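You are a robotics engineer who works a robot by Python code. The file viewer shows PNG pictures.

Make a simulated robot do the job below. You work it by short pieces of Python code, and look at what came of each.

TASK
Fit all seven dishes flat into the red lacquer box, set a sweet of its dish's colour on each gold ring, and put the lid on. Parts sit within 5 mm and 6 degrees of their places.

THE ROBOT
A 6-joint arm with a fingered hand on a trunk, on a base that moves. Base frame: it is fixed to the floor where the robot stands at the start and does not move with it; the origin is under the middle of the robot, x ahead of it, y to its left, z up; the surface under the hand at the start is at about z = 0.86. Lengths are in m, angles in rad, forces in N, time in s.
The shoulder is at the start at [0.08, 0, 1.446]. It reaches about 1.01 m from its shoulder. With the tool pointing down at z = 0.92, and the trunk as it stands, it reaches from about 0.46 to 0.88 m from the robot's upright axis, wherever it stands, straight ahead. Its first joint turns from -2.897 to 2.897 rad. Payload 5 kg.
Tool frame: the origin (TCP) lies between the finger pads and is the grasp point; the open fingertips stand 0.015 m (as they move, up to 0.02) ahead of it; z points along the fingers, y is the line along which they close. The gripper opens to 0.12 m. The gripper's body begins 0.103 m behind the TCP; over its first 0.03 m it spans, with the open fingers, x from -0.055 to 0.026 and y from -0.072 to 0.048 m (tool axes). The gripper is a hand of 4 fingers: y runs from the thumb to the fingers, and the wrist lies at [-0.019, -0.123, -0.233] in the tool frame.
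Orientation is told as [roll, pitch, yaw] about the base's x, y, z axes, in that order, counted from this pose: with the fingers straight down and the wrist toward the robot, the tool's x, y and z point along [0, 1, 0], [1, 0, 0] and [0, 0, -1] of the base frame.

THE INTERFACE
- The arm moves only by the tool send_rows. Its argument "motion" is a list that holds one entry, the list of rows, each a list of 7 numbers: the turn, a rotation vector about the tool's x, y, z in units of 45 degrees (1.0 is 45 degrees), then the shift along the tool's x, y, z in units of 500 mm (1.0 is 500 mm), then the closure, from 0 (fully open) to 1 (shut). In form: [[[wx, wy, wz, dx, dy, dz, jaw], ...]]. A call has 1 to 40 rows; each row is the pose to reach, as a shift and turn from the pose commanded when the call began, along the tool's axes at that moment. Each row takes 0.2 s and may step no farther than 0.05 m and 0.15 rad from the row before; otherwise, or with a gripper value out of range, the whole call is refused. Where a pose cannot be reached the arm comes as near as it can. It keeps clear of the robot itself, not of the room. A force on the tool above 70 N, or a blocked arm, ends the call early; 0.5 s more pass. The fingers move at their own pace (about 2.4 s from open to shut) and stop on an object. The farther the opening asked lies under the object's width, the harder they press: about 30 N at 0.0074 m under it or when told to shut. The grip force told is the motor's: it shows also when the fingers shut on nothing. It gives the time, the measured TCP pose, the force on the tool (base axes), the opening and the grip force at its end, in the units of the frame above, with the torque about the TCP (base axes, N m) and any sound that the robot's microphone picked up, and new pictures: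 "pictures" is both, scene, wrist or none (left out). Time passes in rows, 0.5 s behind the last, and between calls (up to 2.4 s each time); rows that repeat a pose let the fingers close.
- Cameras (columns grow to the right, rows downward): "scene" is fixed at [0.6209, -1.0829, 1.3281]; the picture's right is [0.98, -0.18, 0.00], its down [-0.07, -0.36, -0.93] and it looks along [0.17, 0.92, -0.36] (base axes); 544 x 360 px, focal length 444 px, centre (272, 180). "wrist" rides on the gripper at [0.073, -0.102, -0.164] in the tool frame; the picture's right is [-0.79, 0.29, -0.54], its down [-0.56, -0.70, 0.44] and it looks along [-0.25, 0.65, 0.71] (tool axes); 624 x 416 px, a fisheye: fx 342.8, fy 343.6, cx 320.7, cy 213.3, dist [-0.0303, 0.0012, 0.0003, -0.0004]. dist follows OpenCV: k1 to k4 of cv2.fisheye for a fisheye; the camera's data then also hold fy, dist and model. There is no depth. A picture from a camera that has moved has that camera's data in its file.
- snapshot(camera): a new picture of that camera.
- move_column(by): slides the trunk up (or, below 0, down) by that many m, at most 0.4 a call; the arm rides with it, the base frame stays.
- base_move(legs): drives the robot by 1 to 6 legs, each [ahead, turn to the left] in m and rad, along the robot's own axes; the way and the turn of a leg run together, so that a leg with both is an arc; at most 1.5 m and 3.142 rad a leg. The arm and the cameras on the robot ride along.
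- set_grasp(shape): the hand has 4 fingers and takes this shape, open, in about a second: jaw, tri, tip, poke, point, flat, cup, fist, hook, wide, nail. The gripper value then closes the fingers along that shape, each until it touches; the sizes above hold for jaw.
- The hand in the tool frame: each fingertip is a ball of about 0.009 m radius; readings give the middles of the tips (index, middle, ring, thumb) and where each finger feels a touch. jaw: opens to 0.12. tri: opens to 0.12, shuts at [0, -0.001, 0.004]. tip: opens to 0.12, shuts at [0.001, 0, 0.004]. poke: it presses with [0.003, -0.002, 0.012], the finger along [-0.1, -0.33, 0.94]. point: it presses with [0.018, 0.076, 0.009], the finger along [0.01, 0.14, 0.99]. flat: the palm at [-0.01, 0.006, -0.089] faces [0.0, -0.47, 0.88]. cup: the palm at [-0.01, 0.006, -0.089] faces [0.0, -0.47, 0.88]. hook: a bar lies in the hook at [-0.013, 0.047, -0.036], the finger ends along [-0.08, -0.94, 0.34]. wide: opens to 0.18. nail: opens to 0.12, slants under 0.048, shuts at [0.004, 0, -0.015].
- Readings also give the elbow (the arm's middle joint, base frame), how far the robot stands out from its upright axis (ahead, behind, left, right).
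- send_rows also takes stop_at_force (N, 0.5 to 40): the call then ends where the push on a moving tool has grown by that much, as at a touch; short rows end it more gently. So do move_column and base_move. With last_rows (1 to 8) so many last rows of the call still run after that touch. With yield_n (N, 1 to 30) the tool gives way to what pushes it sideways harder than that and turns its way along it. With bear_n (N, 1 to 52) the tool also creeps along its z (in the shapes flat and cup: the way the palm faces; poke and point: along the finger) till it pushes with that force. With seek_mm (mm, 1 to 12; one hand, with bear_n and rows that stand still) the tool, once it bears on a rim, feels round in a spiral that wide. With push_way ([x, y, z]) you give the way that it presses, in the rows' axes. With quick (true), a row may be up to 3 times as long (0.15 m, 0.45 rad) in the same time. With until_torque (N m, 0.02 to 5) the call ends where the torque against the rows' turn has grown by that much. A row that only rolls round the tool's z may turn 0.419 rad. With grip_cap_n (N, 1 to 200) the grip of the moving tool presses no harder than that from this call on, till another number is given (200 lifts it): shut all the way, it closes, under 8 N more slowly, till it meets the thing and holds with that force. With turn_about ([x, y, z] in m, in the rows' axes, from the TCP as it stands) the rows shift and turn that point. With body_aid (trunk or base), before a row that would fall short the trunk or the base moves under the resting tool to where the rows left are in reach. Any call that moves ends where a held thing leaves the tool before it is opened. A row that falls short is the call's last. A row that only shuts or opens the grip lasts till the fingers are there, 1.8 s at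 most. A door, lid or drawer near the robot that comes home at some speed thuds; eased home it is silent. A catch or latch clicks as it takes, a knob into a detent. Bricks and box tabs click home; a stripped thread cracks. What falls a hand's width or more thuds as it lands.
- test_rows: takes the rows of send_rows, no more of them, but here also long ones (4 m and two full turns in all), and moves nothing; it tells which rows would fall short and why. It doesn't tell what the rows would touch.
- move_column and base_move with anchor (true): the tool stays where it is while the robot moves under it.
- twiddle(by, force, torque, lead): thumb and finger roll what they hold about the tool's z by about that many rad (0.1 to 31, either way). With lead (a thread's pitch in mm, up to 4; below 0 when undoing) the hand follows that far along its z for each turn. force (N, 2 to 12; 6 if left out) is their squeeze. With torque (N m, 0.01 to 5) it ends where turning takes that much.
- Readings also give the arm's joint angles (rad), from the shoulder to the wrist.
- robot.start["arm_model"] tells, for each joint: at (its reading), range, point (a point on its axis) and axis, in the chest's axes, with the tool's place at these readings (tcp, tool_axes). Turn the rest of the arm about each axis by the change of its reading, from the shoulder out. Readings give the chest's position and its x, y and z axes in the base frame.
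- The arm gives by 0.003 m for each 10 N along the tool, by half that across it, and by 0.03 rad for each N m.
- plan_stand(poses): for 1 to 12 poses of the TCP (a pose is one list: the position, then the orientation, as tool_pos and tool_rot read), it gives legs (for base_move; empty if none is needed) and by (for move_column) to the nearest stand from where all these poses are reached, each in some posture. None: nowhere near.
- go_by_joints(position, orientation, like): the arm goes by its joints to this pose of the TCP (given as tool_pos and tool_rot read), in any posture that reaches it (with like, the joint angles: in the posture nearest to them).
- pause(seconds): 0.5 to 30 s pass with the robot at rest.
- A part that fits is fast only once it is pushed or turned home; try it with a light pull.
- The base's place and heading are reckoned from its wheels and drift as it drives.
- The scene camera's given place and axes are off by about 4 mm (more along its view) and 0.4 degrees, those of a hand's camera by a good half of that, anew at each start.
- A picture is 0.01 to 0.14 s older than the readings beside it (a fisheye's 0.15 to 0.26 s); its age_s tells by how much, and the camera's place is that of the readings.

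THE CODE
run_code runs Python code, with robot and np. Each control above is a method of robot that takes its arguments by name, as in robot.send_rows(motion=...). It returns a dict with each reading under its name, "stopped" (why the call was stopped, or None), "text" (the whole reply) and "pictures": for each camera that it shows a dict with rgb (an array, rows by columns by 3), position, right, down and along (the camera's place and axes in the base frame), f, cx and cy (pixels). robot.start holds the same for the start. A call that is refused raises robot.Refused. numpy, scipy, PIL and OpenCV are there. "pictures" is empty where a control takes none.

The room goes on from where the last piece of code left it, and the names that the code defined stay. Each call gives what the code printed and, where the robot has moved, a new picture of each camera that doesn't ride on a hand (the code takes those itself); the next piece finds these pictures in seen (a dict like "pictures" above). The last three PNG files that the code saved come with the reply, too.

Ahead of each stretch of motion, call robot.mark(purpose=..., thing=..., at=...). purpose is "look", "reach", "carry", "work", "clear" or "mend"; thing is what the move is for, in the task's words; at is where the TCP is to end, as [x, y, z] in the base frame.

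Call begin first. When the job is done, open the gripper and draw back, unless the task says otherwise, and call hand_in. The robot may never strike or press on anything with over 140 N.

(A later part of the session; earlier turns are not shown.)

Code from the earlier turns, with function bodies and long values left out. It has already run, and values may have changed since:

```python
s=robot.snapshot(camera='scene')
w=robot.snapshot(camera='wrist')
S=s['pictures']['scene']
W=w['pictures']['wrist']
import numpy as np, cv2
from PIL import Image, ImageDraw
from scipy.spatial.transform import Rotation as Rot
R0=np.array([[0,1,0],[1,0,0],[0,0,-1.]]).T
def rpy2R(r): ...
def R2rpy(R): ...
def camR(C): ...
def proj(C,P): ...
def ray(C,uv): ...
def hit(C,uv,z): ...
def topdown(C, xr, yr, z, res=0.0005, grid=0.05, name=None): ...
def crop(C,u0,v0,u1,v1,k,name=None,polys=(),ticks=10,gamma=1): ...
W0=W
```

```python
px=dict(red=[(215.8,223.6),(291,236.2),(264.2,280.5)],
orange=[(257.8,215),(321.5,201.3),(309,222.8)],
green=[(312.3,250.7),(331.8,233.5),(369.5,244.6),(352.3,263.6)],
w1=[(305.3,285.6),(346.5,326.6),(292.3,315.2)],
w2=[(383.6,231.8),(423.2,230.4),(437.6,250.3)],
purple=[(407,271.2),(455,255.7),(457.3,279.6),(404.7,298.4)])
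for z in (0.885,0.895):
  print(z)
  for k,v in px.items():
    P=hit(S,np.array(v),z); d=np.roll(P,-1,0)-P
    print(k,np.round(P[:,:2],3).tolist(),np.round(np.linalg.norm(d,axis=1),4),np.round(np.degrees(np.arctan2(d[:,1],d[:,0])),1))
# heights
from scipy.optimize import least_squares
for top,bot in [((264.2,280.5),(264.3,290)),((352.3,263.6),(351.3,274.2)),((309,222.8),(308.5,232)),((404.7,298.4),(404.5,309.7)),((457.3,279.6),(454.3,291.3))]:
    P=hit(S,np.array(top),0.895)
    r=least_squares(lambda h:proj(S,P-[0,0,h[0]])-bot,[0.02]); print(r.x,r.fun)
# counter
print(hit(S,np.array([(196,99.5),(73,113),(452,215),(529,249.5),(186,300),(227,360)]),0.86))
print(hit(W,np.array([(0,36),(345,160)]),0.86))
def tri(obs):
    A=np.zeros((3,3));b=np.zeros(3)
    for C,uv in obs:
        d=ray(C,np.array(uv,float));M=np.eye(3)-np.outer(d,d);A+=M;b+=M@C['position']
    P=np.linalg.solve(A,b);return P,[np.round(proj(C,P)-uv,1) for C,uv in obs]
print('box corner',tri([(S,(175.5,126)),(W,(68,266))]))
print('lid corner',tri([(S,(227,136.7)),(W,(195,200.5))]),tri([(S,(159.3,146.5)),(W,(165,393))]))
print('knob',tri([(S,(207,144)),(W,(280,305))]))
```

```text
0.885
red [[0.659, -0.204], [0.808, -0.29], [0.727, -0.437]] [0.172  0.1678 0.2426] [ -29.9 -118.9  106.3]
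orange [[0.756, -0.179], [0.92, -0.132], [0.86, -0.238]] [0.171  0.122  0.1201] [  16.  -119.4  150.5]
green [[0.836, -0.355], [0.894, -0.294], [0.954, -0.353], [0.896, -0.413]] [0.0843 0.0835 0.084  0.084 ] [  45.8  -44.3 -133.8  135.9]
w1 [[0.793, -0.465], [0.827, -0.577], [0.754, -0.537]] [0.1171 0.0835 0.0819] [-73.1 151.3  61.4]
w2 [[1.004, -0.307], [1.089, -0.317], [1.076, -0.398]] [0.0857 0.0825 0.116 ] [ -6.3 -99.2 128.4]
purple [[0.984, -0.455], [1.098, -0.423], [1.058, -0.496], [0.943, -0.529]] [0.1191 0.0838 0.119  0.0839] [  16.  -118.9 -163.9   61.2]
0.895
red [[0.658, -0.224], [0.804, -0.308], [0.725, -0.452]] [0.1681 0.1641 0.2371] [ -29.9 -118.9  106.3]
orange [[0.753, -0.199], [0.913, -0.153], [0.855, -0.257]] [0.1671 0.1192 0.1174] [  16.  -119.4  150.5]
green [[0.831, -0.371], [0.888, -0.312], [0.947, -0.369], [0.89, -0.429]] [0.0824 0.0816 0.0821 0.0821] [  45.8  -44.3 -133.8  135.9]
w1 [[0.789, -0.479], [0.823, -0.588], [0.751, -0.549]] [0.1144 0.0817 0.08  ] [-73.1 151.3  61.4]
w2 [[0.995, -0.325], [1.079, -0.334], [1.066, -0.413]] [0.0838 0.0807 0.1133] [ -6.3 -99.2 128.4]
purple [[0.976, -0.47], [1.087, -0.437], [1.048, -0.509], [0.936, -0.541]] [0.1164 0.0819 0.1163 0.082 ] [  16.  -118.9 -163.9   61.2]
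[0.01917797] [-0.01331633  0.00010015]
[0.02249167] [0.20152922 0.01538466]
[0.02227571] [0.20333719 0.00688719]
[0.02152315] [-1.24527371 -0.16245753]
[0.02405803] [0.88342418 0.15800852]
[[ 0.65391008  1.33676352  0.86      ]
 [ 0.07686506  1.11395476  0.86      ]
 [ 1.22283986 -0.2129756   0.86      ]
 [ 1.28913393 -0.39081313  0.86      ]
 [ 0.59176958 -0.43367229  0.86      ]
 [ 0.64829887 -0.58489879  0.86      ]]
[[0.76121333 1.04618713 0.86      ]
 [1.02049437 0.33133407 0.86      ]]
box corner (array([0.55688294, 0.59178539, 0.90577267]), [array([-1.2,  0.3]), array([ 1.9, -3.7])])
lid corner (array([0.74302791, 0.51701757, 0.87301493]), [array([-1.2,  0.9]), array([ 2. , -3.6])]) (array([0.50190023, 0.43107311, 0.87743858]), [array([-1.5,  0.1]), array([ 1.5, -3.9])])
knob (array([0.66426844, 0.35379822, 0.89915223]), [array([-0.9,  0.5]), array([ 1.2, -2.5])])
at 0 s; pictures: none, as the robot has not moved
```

```python
AM=robot.start['arm_model']
q0=np.array(AM['at']);QR=np.array(AM['range']);PT=np.array(AM['point']);AX=np.array(AM['axis'])
TA=np.array(AM['tool_axes']).T; TC=np.array(AM['tcp'])
def fk(q,full=False):
    R=np.eye(3);t=np.zeros(3);pts=[]
    for i in range(7):
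        pts.append(R@PT[i]+t)
        if i==2: continue
        Ri=Rot.from_rotvec(AX[i]/np.linalg.norm(AX[i])*(q[i]-q0[i])).as_matrix()
        t=t+R@(PT[i]-Ri@PT[i]);R=R@Ri
    if full: return R@TC+t,R@TA,np.array(pts)
    return R@TC+t,R@TA
idx=[0,1,3,4,5,6]
def ik(p,R,seed=None):
    # chest frame
    if seed is None:
        w=p+R@np.array([-0.019,-0.123,-0.233]); az=np.arctan2(w[1],w[0]-0.08)
        seed=q0.copy();seed[0]=-az;seed[4]=0;seed[6]=0;seed[5]=-1.5;seed[3]=1.2
    def f(x):
        q=np.zeros(7);q[idx]=x;pp,RR=fk(q)
        return np.r_[pp-p,0.3*Rot.from_matrix(RR@R.T).as_rotvec()]
    r=least_squares(f,np.clip(seed[idx],QR[idx,0]+1e-3,QR[idx,1]-1e-3),bounds=(QR[idx,0],QR[idx,1]))
    q=np.zeros(7);q[idx]=r.x
    return q,np.linalg.norm(r.fun)
def Rz(a): return Rot.from_euler('z',a).as_matrix()
def Ryaw(deg): return Rz(np.radians(deg))@R0
AL=np.radians(19.7);NV=np.array([np.cos(AL),np.sin(AL),0]);UV=np.array([-np.sin(AL),np.cos(AL),0]);HD=AL+np.pi/2
def reach(p,yaw,n,u,zc,hd=HD):
    c=NV*n+UV*u+[0,0,zc];Rb=Rz(hd)
    q,e=ik(Rb.T@(np.array(p)-c),Rb.T@Ryaw(yaw))
    return q,e,fk(q,True)[2][3][2]+zc
bc=np.array([0.425,0.715,0]);L=0.238
def lay(a,b,z=0.885): return bc+Rz(np.radians(3))@np.array([(a-2)*L/4,(b-2)*L/4,0])+[0,0,z]
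tests={'R2 pick':([0.44,1.08,0.875],-25),'R2 pick2':([0.48,0.98,0.875],65),'B':(lay(1,3),48),'A':(lay(1,1),-42),'M':(lay(3,1),-42),'P':(lay(2,1),93),'Pm':(lay(2.5,.5),-42),'S1':(lay(3.5,2.5),48),'Q':(lay(2.5,1.5),48),'S2':(lay(2,1),93)}
for k,(p,y) in tests.items():
    for u in ((0.5,0.62) if 'pick' in k else (0.2,0.35,0.5)):
        o=[]
        for zc in (1.35,1.446,1.54):
            q,e,ez=reach(p,y,0.02,u,zc); q2,e2,_=reach(np.array(p)+[0,0,0.12],y,0.02,u,zc)
            o.append('%s el%.2f j5 %.2f/%.2f'%('ok' if max(e,e2)<1e-3 else 'NO',q[3],q[5],q2[5]))
        print(k,u,o)
tests={'R1':([0.765,-0.37,0.89],-29),'or':([0.836,-0.165,0.89],-74),'or2':([0.836,-0.165,0.89],106),'gr':([0.863,-0.39,0.89],46),'w1':([0.788,-0.563,0.89],62),'w2':([1.035,-0.36,0.89],38),'pu':([1.035,-0.445,0.89],106),'pum':([1.072,-0.466,0.89],-29),'pu3':([0.96,-0.5,0.89],-29)}
for k,(p,y) in tests.items():
    for u in (-0.35,-0.55,-0.75,-0.9):
        o=[]
        for zc in (1.25,1.35,1.446):
            q,e,ez=reach(p,y,0.02,u,zc); q2,e2,_=reach(np.array(p)+[0,0,0.12],y,0.02,u,zc)
            o.append('%s el%.2f j5 %.2f/%.2f ez%.2f'%('ok' if max(e,e2)<1e-3 else 'NO',q[3],q[5],q2[5],ez))
        print(k,u,o)
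```

```text
R2 pick 0.5 ['NO el0.21 j5 -1.17/-1.34', 'NO el0.21 j5 -1.02/-1.21', 'NO el0.21 j5 -0.88/-1.06']
R2 pick 0.62 ['ok el0.54 j5 -1.28/-1.56', 'NO el0.21 j5 -0.99/-1.35', 'NO el0.21 j5 -0.84/-1.04']
R2 pick2 0.5 ['ok el0.62 j5 -1.09/-1.38', 'NO el0.21 j5 -0.74/-1.16', 'NO el0.21 j5 -0.59/-0.79']
R2 pick2 0.62 ['ok el0.66 j5 -1.18/-1.46', 'NO el0.21 j5 -0.84/-1.25', 'NO el0.21 j5 -0.68/-0.89']
B 0.2 ['ok el1.55 j5 -1.37/-1.66', 'ok el1.35 j5 -1.12/-1.44', 'ok el1.04 j5 -0.83/-1.19']
B 0.35 ['ok el1.74 j5 -1.47/-1.77', 'ok el1.54 j5 -1.21/-1.53', 'ok el1.27 j5 -0.95/-1.28']
B 0.5 ['ok el1.76 j5 -1.55/-1.84', 'ok el1.57 j5 -1.30/-1.61', 'ok el1.30 j5 -1.05/-1.37']
A 0.2 ['NO el1.46 j5 -1.95/-2.01', 'ok el1.25 j5 -1.75/-1.99', 'ok el0.92 j5 -1.51/-1.81']
A 0.35 ['NO el1.72 j5 -1.88/-2.01', 'ok el1.52 j5 -1.68/-1.93', 'ok el1.25 j5 -1.45/-1.73']
A 0.5 ['ok el1.81 j5 -1.75/-2.01', 'ok el1.61 j5 -1.53/-1.81', 'ok el1.35 j5 -1.30/-1.59']
M 0.2 ['ok el1.04 j5 -1.72/-1.93', 'ok el0.74 j5 -1.48/-1.77', 'NO el0.21 j5 -1.13/-1.56']
M 0.35 ['ok el1.30 j5 -1.68/-1.90', 'ok el1.07 j5 -1.47/-1.73', 'ok el0.65 j5 -1.20/-1.53']
M 0.5 ['ok el1.36 j5 -1.57/-1.81', 'ok el1.14 j5 -1.35/-1.62', 'ok el0.77 j5 -1.09/-1.42']
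P 0.2 ['ok el1.34 j5 -1.63/-1.86', 'ok el1.11 j5 -1.41/-1.68', 'ok el0.72 j5 -1.15/-1.47']
P 0.35 ['ok el1.33 j5 -1.76/-1.98', 'ok el1.10 j5 -1.56/-1.81', 'ok el0.71 j5 -1.29/-1.62']
P 0.5 ['NO el1.14 j5 -1.83/-2.01', 'ok el0.87 j5 -1.61/-1.88', 'NO el0.21 j5 -1.23/-1.68']
Pm 0.2 ['NO el1.27 j5 -1.80/-2.01', 'ok el1.04 j5 -1.59/-1.85', 'ok el0.59 j5 -1.31/-1.65']
Pm 0.35 ['ok el1.48 j5 -1.73/-1.96', 'ok el1.27 j5 -1.53/-1.78', 'ok el0.95 j5 -1.29/-1.59']
Pm 0.5 ['ok el1.52 j5 -1.61/-1.86', 'ok el1.31 j5 -1.39/-1.66', 'ok el1.00 j5 -1.15/-1.45']
S1 0.2 ['ok el1.08 j5 -1.18/-1.45', 'ok el0.79 j5 -0.90/-1.24', 'NO el0.21 j5 -0.46/-0.98']
S1 0.35 ['ok el1.21 j5 -1.29/-1.55', 'ok el0.96 j5 -1.03/-1.35', 'ok el0.41 j5 -0.65/-1.11']
S1 0.5 ['ok el1.15 j5 -1.34/-1.59', 'ok el0.89 j5 -1.09/-1.40', 'NO el0.21 j5 -0.67/-1.16']
Q 0.2 ['ok el1.48 j5 -1.36/-1.64', 'ok el1.27 j5 -1.11/-1.42', 'ok el0.95 j5 -0.82/-1.18']
Q 0.35 ['ok el1.55 j5 -1.45/-1.72', 'ok el1.35 j5 -1.20/-1.50', 'ok el1.04 j5 -0.94/-1.27']
Q 0.5 ['ok el1.45 j5 -1.50/-1.75', 'ok el1.24 j5 -1.27/-1.55', 'ok el0.91 j5 -1.00/-1.33']
S2 0.2 ['ok el1.34 j5 -1.63/-1.86', 'ok el1.11 j5 -1.41/-1.68', 'ok el0.72 j5 -1.15/-1.47']
S2 0.35 ['ok el1.33 j5 -1.76/-1.98', 'ok el1.10 j5 -1.56/-1.81', 'ok el0.71 j5 -1.29/-1.62']
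S2 0.5 ['NO el1.14 j5 -1.83/-2.01', 'ok el0.87 j5 -1.61/-1.88', 'NO el0.21 j5 -1.23/-1.68']
R1 -0.35 ['ok el1.68 j5 -1.65/-1.90 ez0.93', 'ok el1.55 j5 -1.42/-1.70 ez1.01', 'ok el1.35 j5 -1.17/-1.48 ez1.09']
R1 -0.55 ['NO el1.90 j5 -1.84/-2.01 ez0.90', 'ok el1.78 j5 -1.60/-1.88 ez0.98', 'ok el1.59 j5 -1.37/-1.66 ez1.06']
R1 -0.75 ['NO el1.84 j5 -1.96/-2.01 ez0.91', 'ok el1.72 j5 -1.75/-2.00 ez0.99', 'ok el1.52 j5 -1.54/-1.81 ez1.07']
R1 -0.9 ['NO el1.61 j5 -2.00/-2.01 ez0.94', 'NO el1.48 j5 -1.81/-2.01 ez1.02', 'ok el1.27 j5 -1.61/-1.86 ez1.10']
or -0.35 ['ok el0.85 j5 -1.80/-1.97 ez1.06', 'ok el0.60 j5 -1.58/-1.83 ez1.16', 'NO el0.21 j5 -1.28/-1.65 ez1.27']
or -0.55 ['NO el0.70 j5 -1.91/-2.01 ez1.09', 'ok el0.21 j5 -1.58/-1.94 ez1.23', 'NO el0.21 j5 -1.42/-1.72 ez1.28']
or -0.75 ['NO el0.21 j5 -1.77/-1.92 ez1.18', 'NO el0.21 j5 -1.63/-1.80 ez1.23', 'NO el0.21 j5 -1.48/-1.66 ez1.29']
or -0.9 ['NO el0.21 j5 -1.74/-1.88 ez1.19', 'NO el0.21 j5 -1.60/-1.76 ez1.24', 'NO el0.21 j5 -1.46/-1.63 ez1.30']
or2 -0.35 ['NO el0.21 j5 -1.66/-1.80 ez1.18', 'NO el0.21 j5 -1.52/-1.68 ez1.23', 'NO el0.21 j5 -1.37/-1.55 ez1.29']
or2 -0.55 ['ok el0.56 j5 -1.71/-1.90 ez1.12', 'NO el0.21 j5 -1.44/-1.75 ez1.23', 'NO el0.21 j5 -1.28/-1.47 ez1.28']
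or2 -0.75 ['ok el0.52 j5 -1.53/-1.73 ez1.12', 'NO el0.21 j5 -1.27/-1.58 ez1.23', 'NO el0.21 j5 -1.12/-1.30 ez1.28']
or2 -0.9 ['NO el0.21 j5 -1.24/-1.39 ez1.18', 'NO el0.21 j5 -1.10/-1.27 ez1.23', 'NO el0.21 j5 -0.95/-1.13 ez1.28']
gr -0.35 ['ok el0.62 j5 -1.46/-1.65 ez1.11', 'NO el0.21 j5 -1.15/-1.50 ez1.23', 'NO el0.21 j5 -1.00/-1.19 ez1.28']
gr -0.55 ['ok el1.37 j5 -1.66/-1.86 ez0.98', 'ok el1.22 j5 -1.46/-1.70 ez1.05', 'ok el0.98 j5 -1.23/-1.51 ez1.14']
gr -0.75 ['ok el1.61 j5 -1.66/-1.89 ez0.94', 'ok el1.48 j5 -1.44/-1.70 ez1.02', 'ok el1.27 j5 -1.20/-1.50 ez1.10']
gr -0.9 ['ok el1.59 j5 -1.60/-1.84 ez0.95', 'ok el1.46 j5 -1.37/-1.65 ez1.02', 'ok el1.25 j5 -1.12/-1.43 ez1.10']
w1 -0.35 ['NO el0.21 j5 -1.55/-1.69 ez1.18', 'NO el0.21 j5 -1.41/-1.57 ez1.23', 'NO el0.21 j5 -1.26/-1.44 ez1.28']
w1 -0.55 ['NO el1.35 j5 -1.95/-2.01 ez0.98', 'ok el1.20 j5 -1.77/-1.98 ez1.06', 'ok el0.96 j5 -1.55/-1.81 ez1.15']
w1 -0.75 ['NO el1.82 j5 -1.98/-2.01 ez0.91', 'NO el1.70 j5 -1.77/-2.01 ez0.99', 'ok el1.50 j5 -1.56/-1.83 ez1.07']
w1 -0.9 ['NO el1.98 j5 -1.92/-2.01 ez0.90', 'ok el1.85 j5 -1.69/-1.97 ez0.97', 'ok el1.67 j5 -1.46/-1.75 ez1.06']
w2 -0.35 ['NO el0.21 j5 -0.94/-1.08 ez1.18', 'NO el0.21 j5 -0.82/-0.97 ez1.23', 'NO el0.21 j5 -0.70/-0.85 ez1.29']
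w2 -0.55 ['NO el0.21 j5 -0.98/-1.14 ez1.18', 'NO el0.21 j5 -0.83/-1.01 ez1.23', 'NO el0.21 j5 -0.68/-0.87 ez1.28']
w2 -0.75 ['ok el0.59 j5 -1.13/-1.36 ez1.11', 'NO el0.21 j5 -0.79/-1.18 ez1.23', 'NO el0.21 j5 -0.63/-0.83 ez1.27']
w2 -0.9 ['ok el0.59 j5 -1.09/-1.32 ez1.11', 'NO el0.21 j5 -0.74/-1.14 ez1.23', 'NO el0.21 j5 -0.57/-0.78 ez1.27']
pu -0.35 ['NO el0.21 j5 -1.45/-1.57 ez1.20', 'NO el0.21 j5 -1.33/-1.47 ez1.26', 'NO el0.21 j5 -1.22/-1.36 ez1.31']
pu -0.55 ['NO el0.21 j5 -1.51/-1.64 ez1.19', 'NO el0.21 j5 -1.38/-1.53 ez1.25', 'NO el0.21 j5 -1.26/-1.42 ez1.30']
pu -0.75 ['NO el0.21 j5 -1.49/-1.63 ez1.19', 'NO el0.21 j5 -1.36/-1.52 ez1.24', 'NO el0.21 j5 -1.22/-1.39 ez1.29']
pu -0.9 ['NO el0.21 j5 -1.42/-1.56 ez1.19', 'NO el0.21 j5 -1.29/-1.45 ez1.24', 'NO el0.21 j5 -1.15/-1.32 ez1.29']
pum -0.35 ['NO el0.21 j5 -0.72/-0.86 ez1.18', 'NO el0.21 j5 -0.60/-0.75 ez1.23', 'NO el0.21 j5 -0.49/-0.63 ez1.29']
pum -0.55 ['NO el0.21 j5 -0.91/-1.07 ez1.18', 'NO el0.21 j5 -0.76/-0.94 ez1.23', 'NO el0.21 j5 -0.62/-0.80 ez1.28']
pum -0.75 ['ok el0.36 j5 -1.15/-1.40 ez1.15', 'NO el0.21 j5 -0.93/-1.22 ez1.23', 'NO el0.21 j5 -0.78/-0.97 ez1.28']
pum -0.9 ['NO el0.21 j5 -1.18/-1.46 ez1.18', 'NO el0.21 j5 -1.03/-1.24 ez1.23', 'NO el0.21 j5 -0.88/-1.07 ez1.28']
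pu3 -0.35 ['NO el0.21 j5 -0.85/-1.03 ez1.18', 'NO el0.21 j5 -0.69/-0.88 ez1.23', 'NO el0.21 j5 -0.54/-0.73 ez1.28']
pu3 -0.55 ['ok el1.10 j5 -1.40/-1.61 ez1.02', 'ok el0.93 j5 -1.17/-1.44 ez1.10', 'ok el0.55 j5 -0.86/-1.23 ez1.21']
pu3 -0.75 ['ok el1.35 j5 -1.61/-1.82 ez0.98', 'ok el1.20 j5 -1.40/-1.65 ez1.06', 'ok el0.95 j5 -1.16/-1.46 ez1.15']
pu3 -0.9 ['ok el1.31 j5 -1.69/-1.88 ez0.99', 'ok el1.16 j5 -1.50/-1.73 ez1.06', 'ok el0.90 j5 -1.26/-1.55 ez1.16']
at 0 s; pictures: none, as the robot has not moved
```

```python
crop(S,0,100,272,360,5,'a.png',ticks=20,gamma=0.55)
def nu(P): P=np.asarray(P); return np.stack([P@NV,P@UV,P[...,2]],-1)
print(nu(hit(S,np.array([(0,289),(90,266),(100,266),(128,320),(143,358)]),0.0)))
print(nu(hit(S,np.array([(73,113),(100,160),(140,225),(186,300),(227,360)]),0.86)))
for z in (0.15,0.2,0.25,0.3): 
    P=hit(S,np.array([(0,349),(20,346.5),(45,345.5),(62,349),(80,358)]),z);print(z,np.round(P[:,:2],3).tolist(),np.round(np.hypot(P[:,0],P[:,1]),3))
```

```text
[[-0.01640276  1.09101024  0.        ]
 [ 0.41265676  1.08755125  0.        ]
 [ 0.460078    1.05994053  0.        ]
 [ 0.4836387   0.52493738  0.        ]
 [ 0.47940982  0.25647163  0.        ]]
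[[ 0.44787506  1.02284475  0.86      ]
 [ 0.4261951   0.24250392  0.86      ]
 [ 0.41683043 -0.28760468  0.86      ]
 [ 0.41094476 -0.60777241  0.86      ]
 [ 0.41318768 -0.76920346  0.86      ]]
0.15 [[-0.129, 0.378], [-0.06, 0.378], [0.029, 0.367], [0.096, 0.336], [0.171, 0.277]] [0.399 0.383 0.368 0.35  0.325]
0.2 [[-0.097, 0.316], [-0.032, 0.316], [0.054, 0.306], [0.118, 0.276], [0.19, 0.219]] [0.33  0.318 0.31  0.3   0.29 ]
0.25 [[-0.065, 0.254], [-0.003, 0.254], [0.08, 0.244], [0.141, 0.216], [0.209, 0.161]] [0.262 0.254 0.257 0.258 0.264]
0.3 [[-0.033, 0.192], [0.026, 0.192], [0.105, 0.182], [0.163, 0.156], [0.228, 0.103]] [0.195 0.194 0.21  0.225 0.251]
at 0 s; pictures: a.png
```

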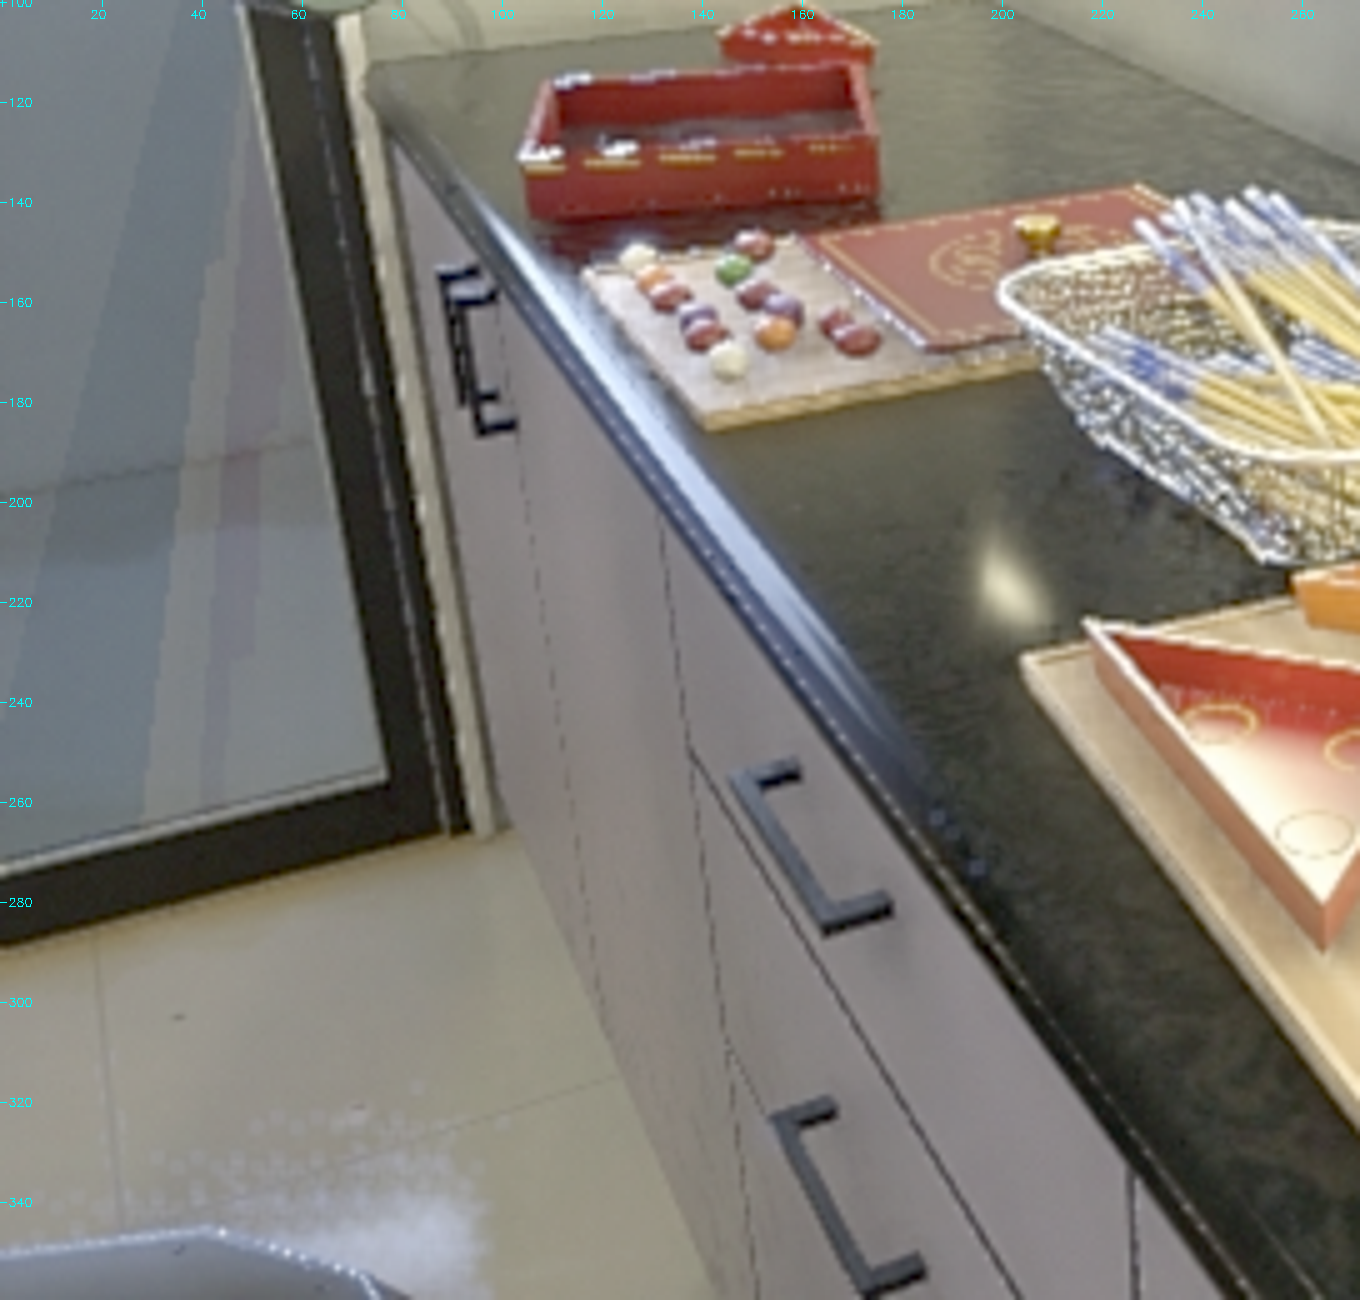

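```python
import json
ST={'r':robot.start,'stand':0}
PICS=[]
def upd(r,show=True):
    ST['r']=r
    if show:
        print('t',r['t'],'stop',r['stopped'],'pos',r['tool_pos'],'rpy',np.round(np.degrees(r['tool_rot']),1),'F',r['wrist_force'],'T',r['ft_torque'],'w',r['grip_width'],'gf',r['grip_force'])
        known=('t:','tool_pos','tool_rot','wrist_force','ft_torque','grip_width','grip_force','shape','fingertips','joint angles','elbow','trunk travel','robot x','stands out','chest')
        for l in r['text'].split('\n'):
            if not l.startswith(known): print('  |',l)
    return r
def pose():
    r=ST['r'];return np.array(r['tool_pos']),rpy2R(r['tool_rot'])
def snap(tag='',cam='wrist'):
    C=robot.snapshot(camera=cam)['pictures'][cam];p,R=pose()
    C=dict(C);C.update(tag=tag,stand=ST['stand'],tp=p,tR=R,tips=np.array(ST['r']['fingertips']));PICS.append(C);print('pic',len(PICS)-1,tag);return C
def jw(w): return float(np.clip(1-w/0.12,0,1))
def mkrows(wps,jaw,v=0.04,wr=0.12,blend=0.04,acc=2.0,hold=0,jaw0=None,jspan=(0,1)):
    # wps: list of (pos,R); smooth path from the present pose
    p0,Rc=pose();Ps=[p0]+[np.array(w[0],float) for w in wps];Rs=[Rc]+[w[1] for w in wps]
    rv=[Rot.from_matrix(Rc.T@R).as_rotvec() for R in Rs]
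    X=np.array([np.r_[Rc.T@(P-p0),r] for P,r in zip(Ps,rv)])
    sc=np.r_[[1/v]*3,[1/wr]*3]
    dist=lambda d:np.maximum(np.linalg.norm(d[...,:3],axis=-1)/v,np.linalg.norm(d[...,3:],axis=-1)/wr)
    pts=[X[0]]
    for i in range(1,len(X)-1):
        a=X[i-1]-X[i];b=X[i+1]-X[i]
        fa=min(0.5,blend/max(np.linalg.norm(a[:3]),1e-6));fb=min(0.5,blend/max(np.linalg.norm(b[:3]),1e-6))
        A=X[i]+a*fa;B=X[i]+b*fb
        for t in np.linspace(0,1,12): pts.append((1-t)**2*A+2*t*(1-t)*X[i]+t*t*B)
    pts.append(X[-1]);pts=np.array(pts)
    s=np.r_[0,np.cumsum(dist(np.diff(pts,axis=0)))];Lr=s[-1]
    n=int(np.ceil(Lr+acc)) if Lr>acc else max(1,int(np.ceil(2*np.sqrt(Lr*acc))))
    tt=(np.arange(n)+0.5);vel=np.minimum(1,np.minimum(tt,n-tt)/acc);ss=np.cumsum(vel)/vel.sum()*Lr
    Y=np.stack([np.interp(ss,s,pts[:,k]) for k in range(6)],1)
    rows=[]
    for i,y in enumerate(Y):
        j=jaw if jaw0 is None else jaw0+(jaw-jaw0)*float(np.clip(((i+1)/n-jspan[0])/(jspan[1]-jspan[0]),0,1))
        rows.append([*(y[3:]/(np.pi/4)),*(y[:3]/0.5),j])
    rows+= [rows[-1]]*hold
    return [[float(x) for x in r] for r in rows]
def go(wps,jaw,test=False,kw={},**k):
    rows=mkrows(wps,jaw,**k)
    if test:
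        print(len(rows),robot.test_rows(motion=[rows])['text']);return
    ST['jaw']=jaw
    return upd(robot.send_rows(motion=[rows],**kw))
def drive(legs,**k):
    r=upd(robot.base_move(legs=legs,**k));ST['stand']+=1
    x,y,h=r['robot x, y, heading'];print('base n,u,head',np.round(nu([x,y,0])[:2],4),round(np.degrees(h-AL),2),'q',r['joint angles'],'out',r['stands out']);return r
robot.mark(purpose='reach',thing='large red dish on the tray',at=[0.755,-0.28,0.89])
r=upd(robot.set_grasp(shape='tri'));print(r['fingertips'])
r=drive([[0.075,-(np.pi/2-AL)-0.002]],anchor=True)
W=snap('after turn');Image.fromarray(W['rgb']).resize((1248,832),Image.LANCZOS).save('w.png')
```

```text
t 0.9 stop None pos [0.5853, 0.411, 1.1138] rpy [0.  0.1 0.1] F [0.8, 0.6, 0.1] T [0.0, 0.01, -0.03] w 0.1185 gf 0.0
[[0.0114, 0.0675, 0.0034], [-0.0107, 0.0689, 0.0049], [-0.0329, -0.0089, -0.0629], [-0.0001, -0.0699, 0.0013]]
t 11.9 stop None pos [0.6091, 0.3782, 1.1132] rpy [ 0.2  0.1 -3.4] F [0.2, 0.5, 0.6] T [0.0, 0.03, 0.01] w 0.1185 gf 0.0
base n,u,head [ 0.0367 -0.0588] -93.73 q [-2.159, 0.82, 0.0, 1.316, -0.506, -1.693, 0.756] out [0.296, 0.376, 0.735, 0.338]
pic 0 after turn
at 12 s; pictures: scene, w.png
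```

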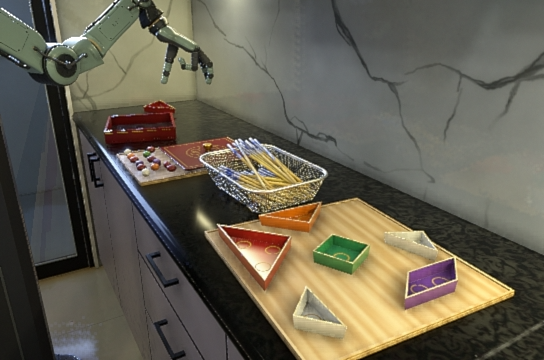

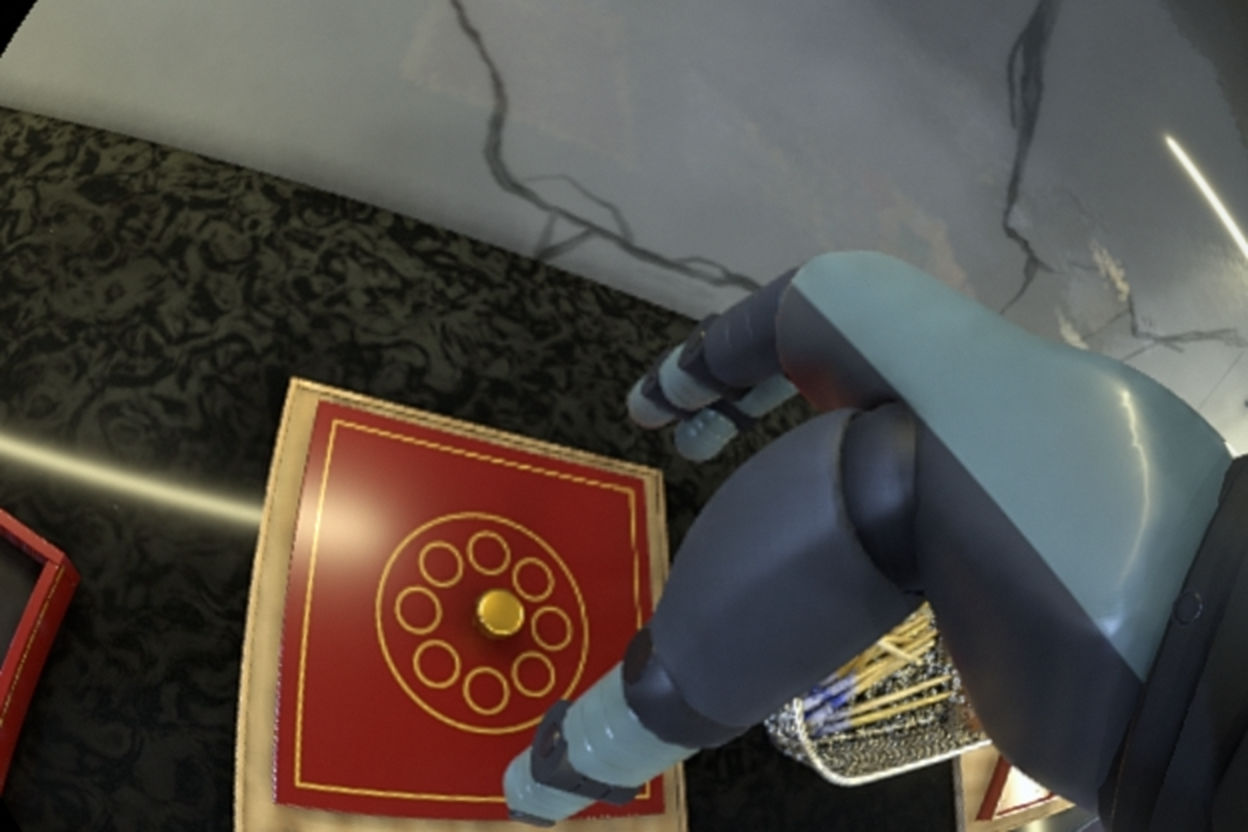

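```python
a=topdown(W0,(0.45,0.9),(0.15,0.65),0.875,res=0.0008);b=topdown(W,(0.45,0.9),(0.15,0.65),0.875,res=0.0008)
Image.fromarray(np.hstack([a,b])).save('a.png')
crop(seen['scene'],0,0,272,360,3,'b.png',ticks=20,gamma=0.5)
# camera mount in tool frame as told
for C in (PICS[0],):
    print(C['tR'].T@(C['position']-C['tp']), camR(C)@C['tR'])
```

```text
[ 0.07266524 -0.10386843 -0.16340686] [[-0.78905604  0.28802466 -0.54264885]
 [-0.56052822 -0.69900795  0.44406068]
 [-0.25129194  0.65458824  0.71294631]]
at 12 s; pictures: a.png, b.png
```

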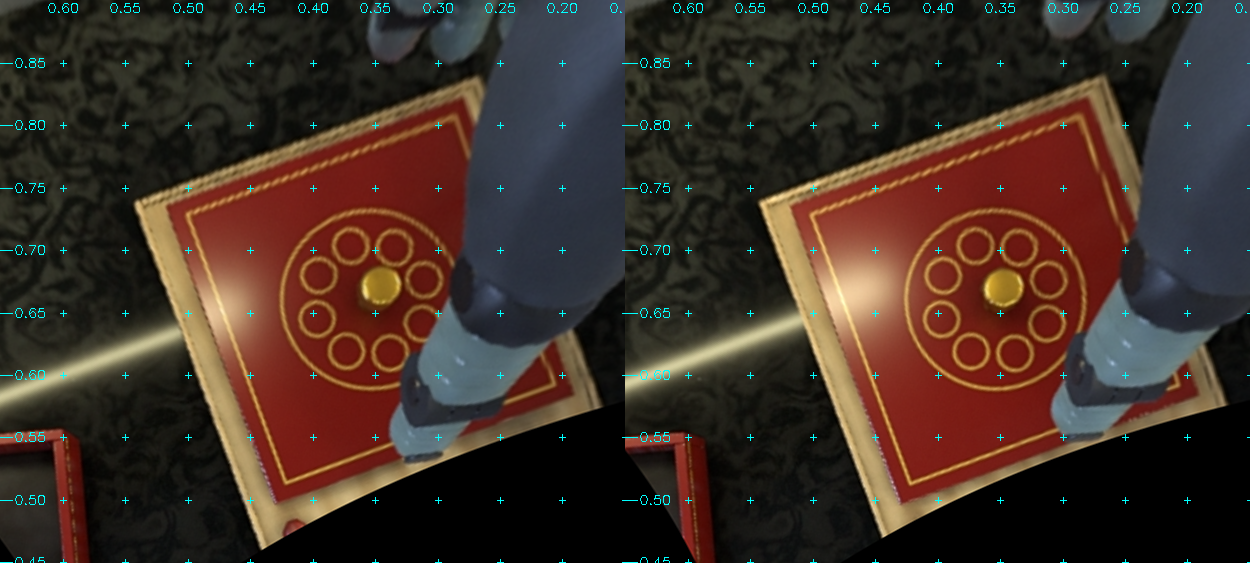

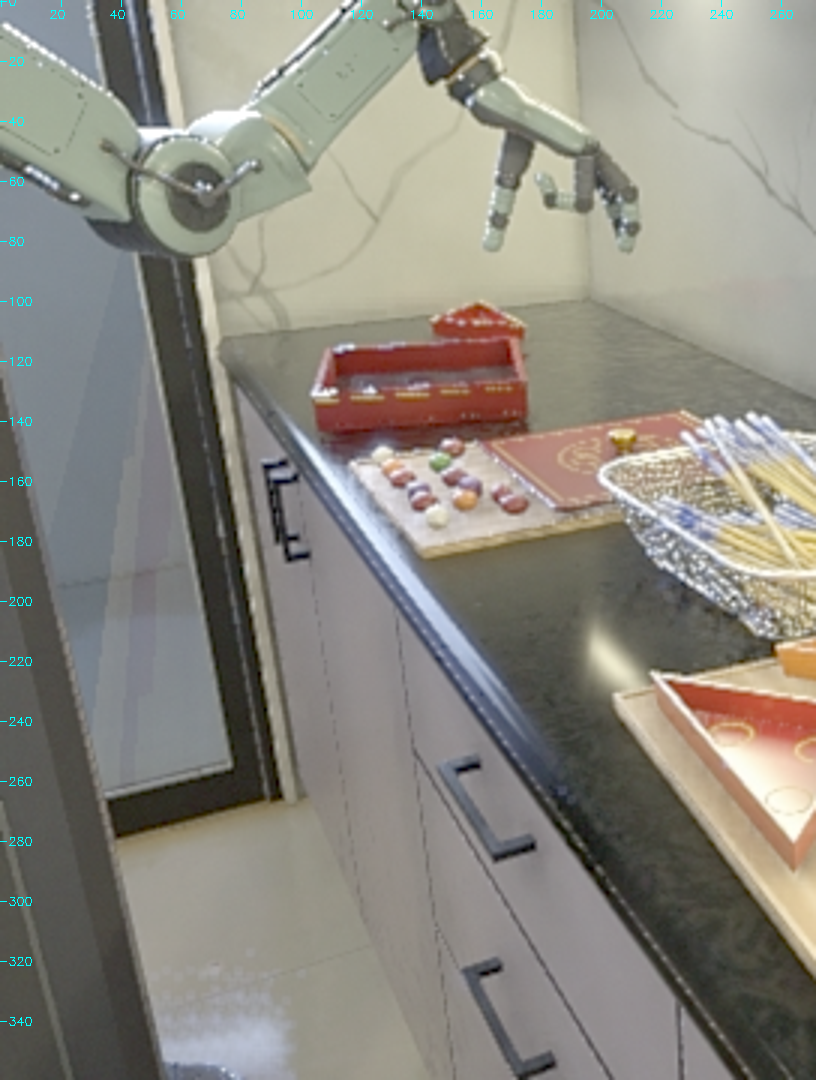

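```python
r=drive([[0.36,np.radians(3.7)]])
W1=snap('after drive')
g=np.array([0.755,-0.28,1.02])
go([(g,Ryaw(61))],jw(0.04),test=True,jaw0=0)
Image.fromarray(W1['rgb']).resize((1248,832),Image.LANCZOS).save('w.png')
```

```text
t 14.6 stop None pos [0.6942, 0.0641, 1.1128] rpy [ 0.2 -0.1  0.1] F [0.6, 0.9, -0.1] T [-0.05, 0.0, 0.01] w 0.1185 gf 0.1
base n,u,head [ 0.0257 -0.4223] -90.06 q [-2.159, 0.82, 0.0, 1.316, -0.506, -1.695, 0.756] out [0.296, 0.377, 0.735, 0.338]
pic 1 after drive
12 every row is in reach
fingertips at the last pose, as now bent (base frame): [[0.779, -0.217, 1.016], [0.798, -0.226, 1.015], [0.78, -0.305, 1.085], [0.721, -0.342, 1.018]]
at 15 s; pictures: scene, w.png
```

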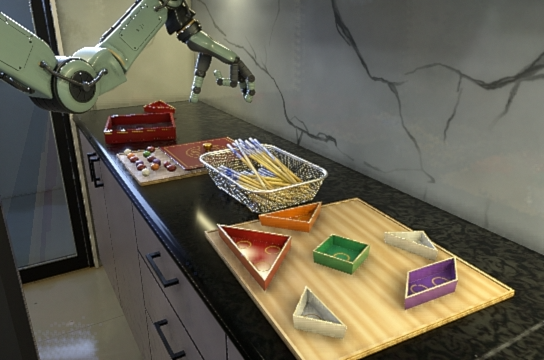

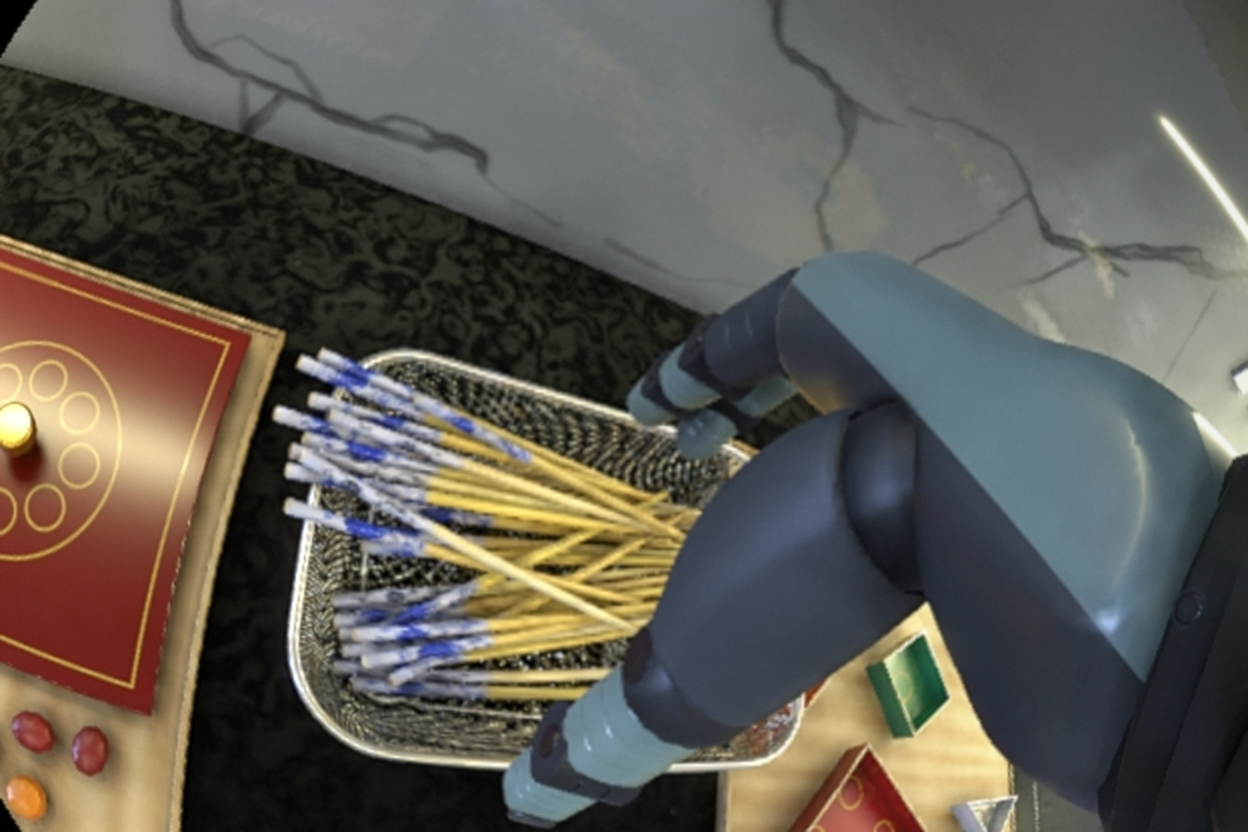

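```python
print('red B',tri([(S,(291,236.2)),(W1,(432.5,372))]))
print('green',tri([(S,(312.3,250.7)),(W1,(453,368.5))]),tri([(S,(352.3,263.6)),(W1,(474,346))]))
print('chop',tri([(S,(227.5,144)),(W1,(142,253))]))
print(W1['tR'].T@(W1['position']-W1['tp']))
R=Ryaw(61)
g=np.array([0.755,-0.28,1.0])+R@[-0.03,-0.04,0]
r=go([([0.73,-0.16,1.09],Ryaw(38)),(g,R)],jw(0.04),jaw0=0,blend=0.15,hold=1);print(r['fingertips'],r['joint angles'])
W=snap('hover R1');Image.fromarray(W['rgb']).resize((1248,832),Image.LANCZOS).save('w.png')
print(W['tR'].T@(W['position']-W['tp']))
```

```text
red B (array([ 0.80174408, -0.30106269,  0.88915488]), [array([-1.7,  1. ]), array([ 1.1, -2.1])])
green (array([ 0.82947895, -0.36195866,  0.8868708 ]), [array([-2.1,  1.3]), array([ 1.2, -2.3])]) (array([ 0.89350183, -0.4196881 ,  0.88913656]), [array([ 0., -0.]), array([0., 0.])])
chop (array([0.71753053, 0.17803366, 0.94820023]), [array([-1.3,  0.5]), array([ 2.1, -3.6])])
[ 0.07219564 -0.1010635  -0.1646853 ]
t 17.8 stop None pos [0.762, -0.3298, 0.9983] rpy [ 0.1 -0.1 61. ] F [0.6, 0.9, -0.3] T [0.01, -0.03, 0.01] w 0.039 gf 0.0
  | joints allow a turn about the tool's z of: [2.269, -0.698]
[[0.0105, 0.0284, 0.0037], [-0.0112, 0.0268, 0.0043], [-0.0333, -0.0084, -0.066], [-0.0002, -0.0275, 0.0029]] [-1.26, 0.443, 0.0, 1.649, 0.55, -1.7, -0.845]
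pic 2 hover R1
[ 0.07457606 -0.1029755  -0.16373178]
at 18 s; pictures: scene, w.png
```

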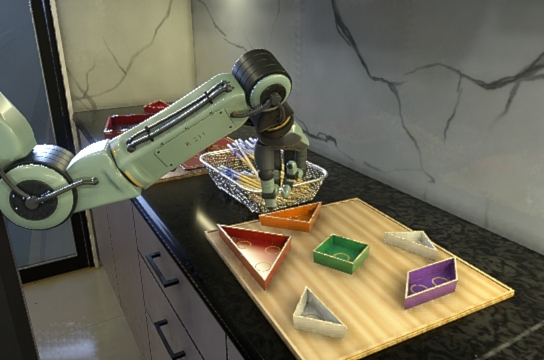

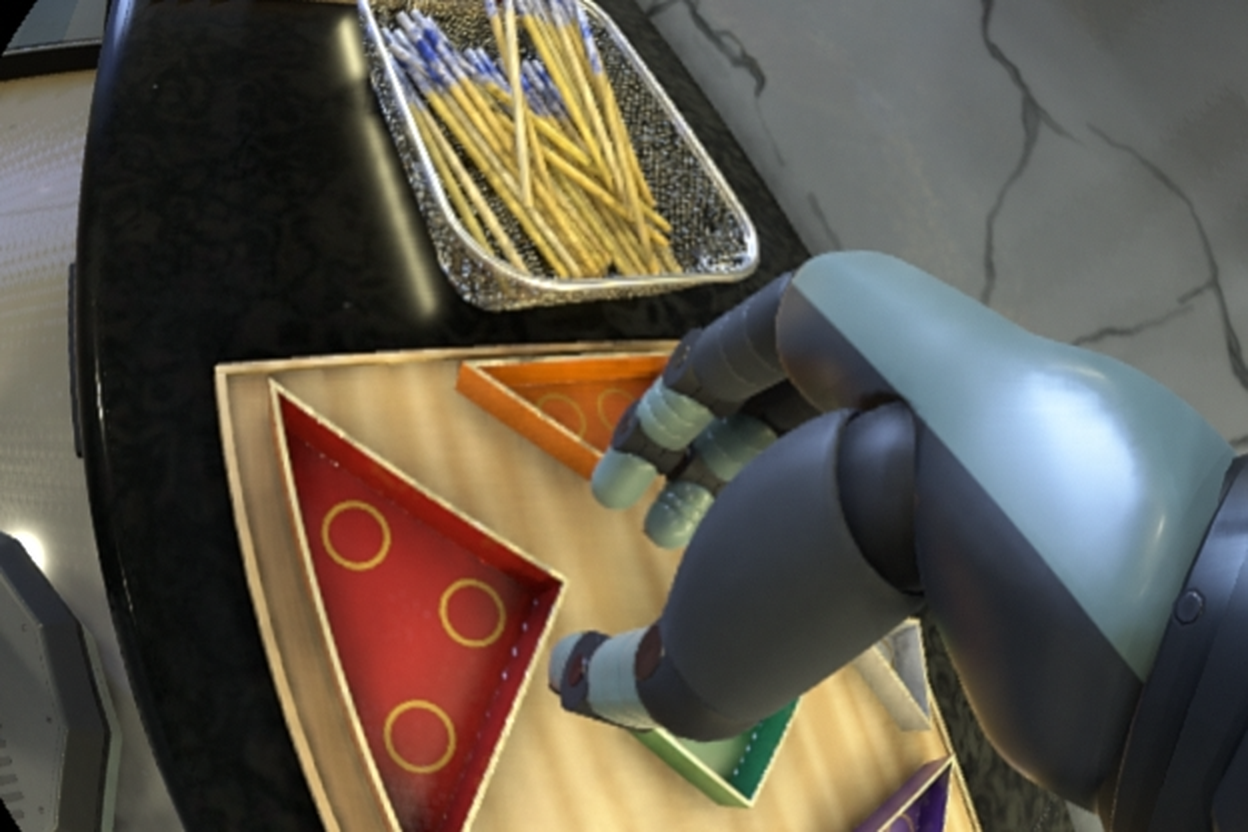

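```python
topdown(W,(0.6,1.12),(-0.6,-0.05),0.889,res=0.0005,name='a.png')
crop(W,100,160,330,416,5,'b.png')
print('A',tri([(S,(215.8,223.6)),(W,(134.5,187.5))]),'B',tri([(S,(291,236.2)),(W,(283,289.5))]),tri([(W1,(432.5,372)),(W,(283,289.5))]))
def fkworld(r):
    p,R=fk(np.array(r['joint angles']));Rc=np.array(r['chest axes']).T
    return np.array(r['chest position'])+Rc@p,Rc@R
print(fkworld(ST['r'])[0],ST['r']['tool_pos'],W['position']-W['tR']@[0.073,-0.102,-0.164],ST['r']['chest position'],ST['r']['robot x, y, heading'])
```

```text
A (array([ 0.6545693 , -0.22405493,  0.89507181]), [array([-1.6,  0. ]), array([3.6, 0.9])]) B (array([ 0.80152643, -0.30041048,  0.88813208]), [array([-1.9,  1.3]), array([ 5. , -0.8])]) (array([ 0.79745146, -0.30105456,  0.88711015]), [array([-0.2,  0.3]), array([ 0.7, -0.1])])
[ 0.7616413  -0.32957615  0.99837062] [0.762, -0.3298, 0.9983] [ 0.76014858 -0.3298873   0.99803141] [0.1693, -0.3897, 1.4465] [0.1664, -0.3888, -1.229]
at 18 s; pictures: a.png, b.png
```

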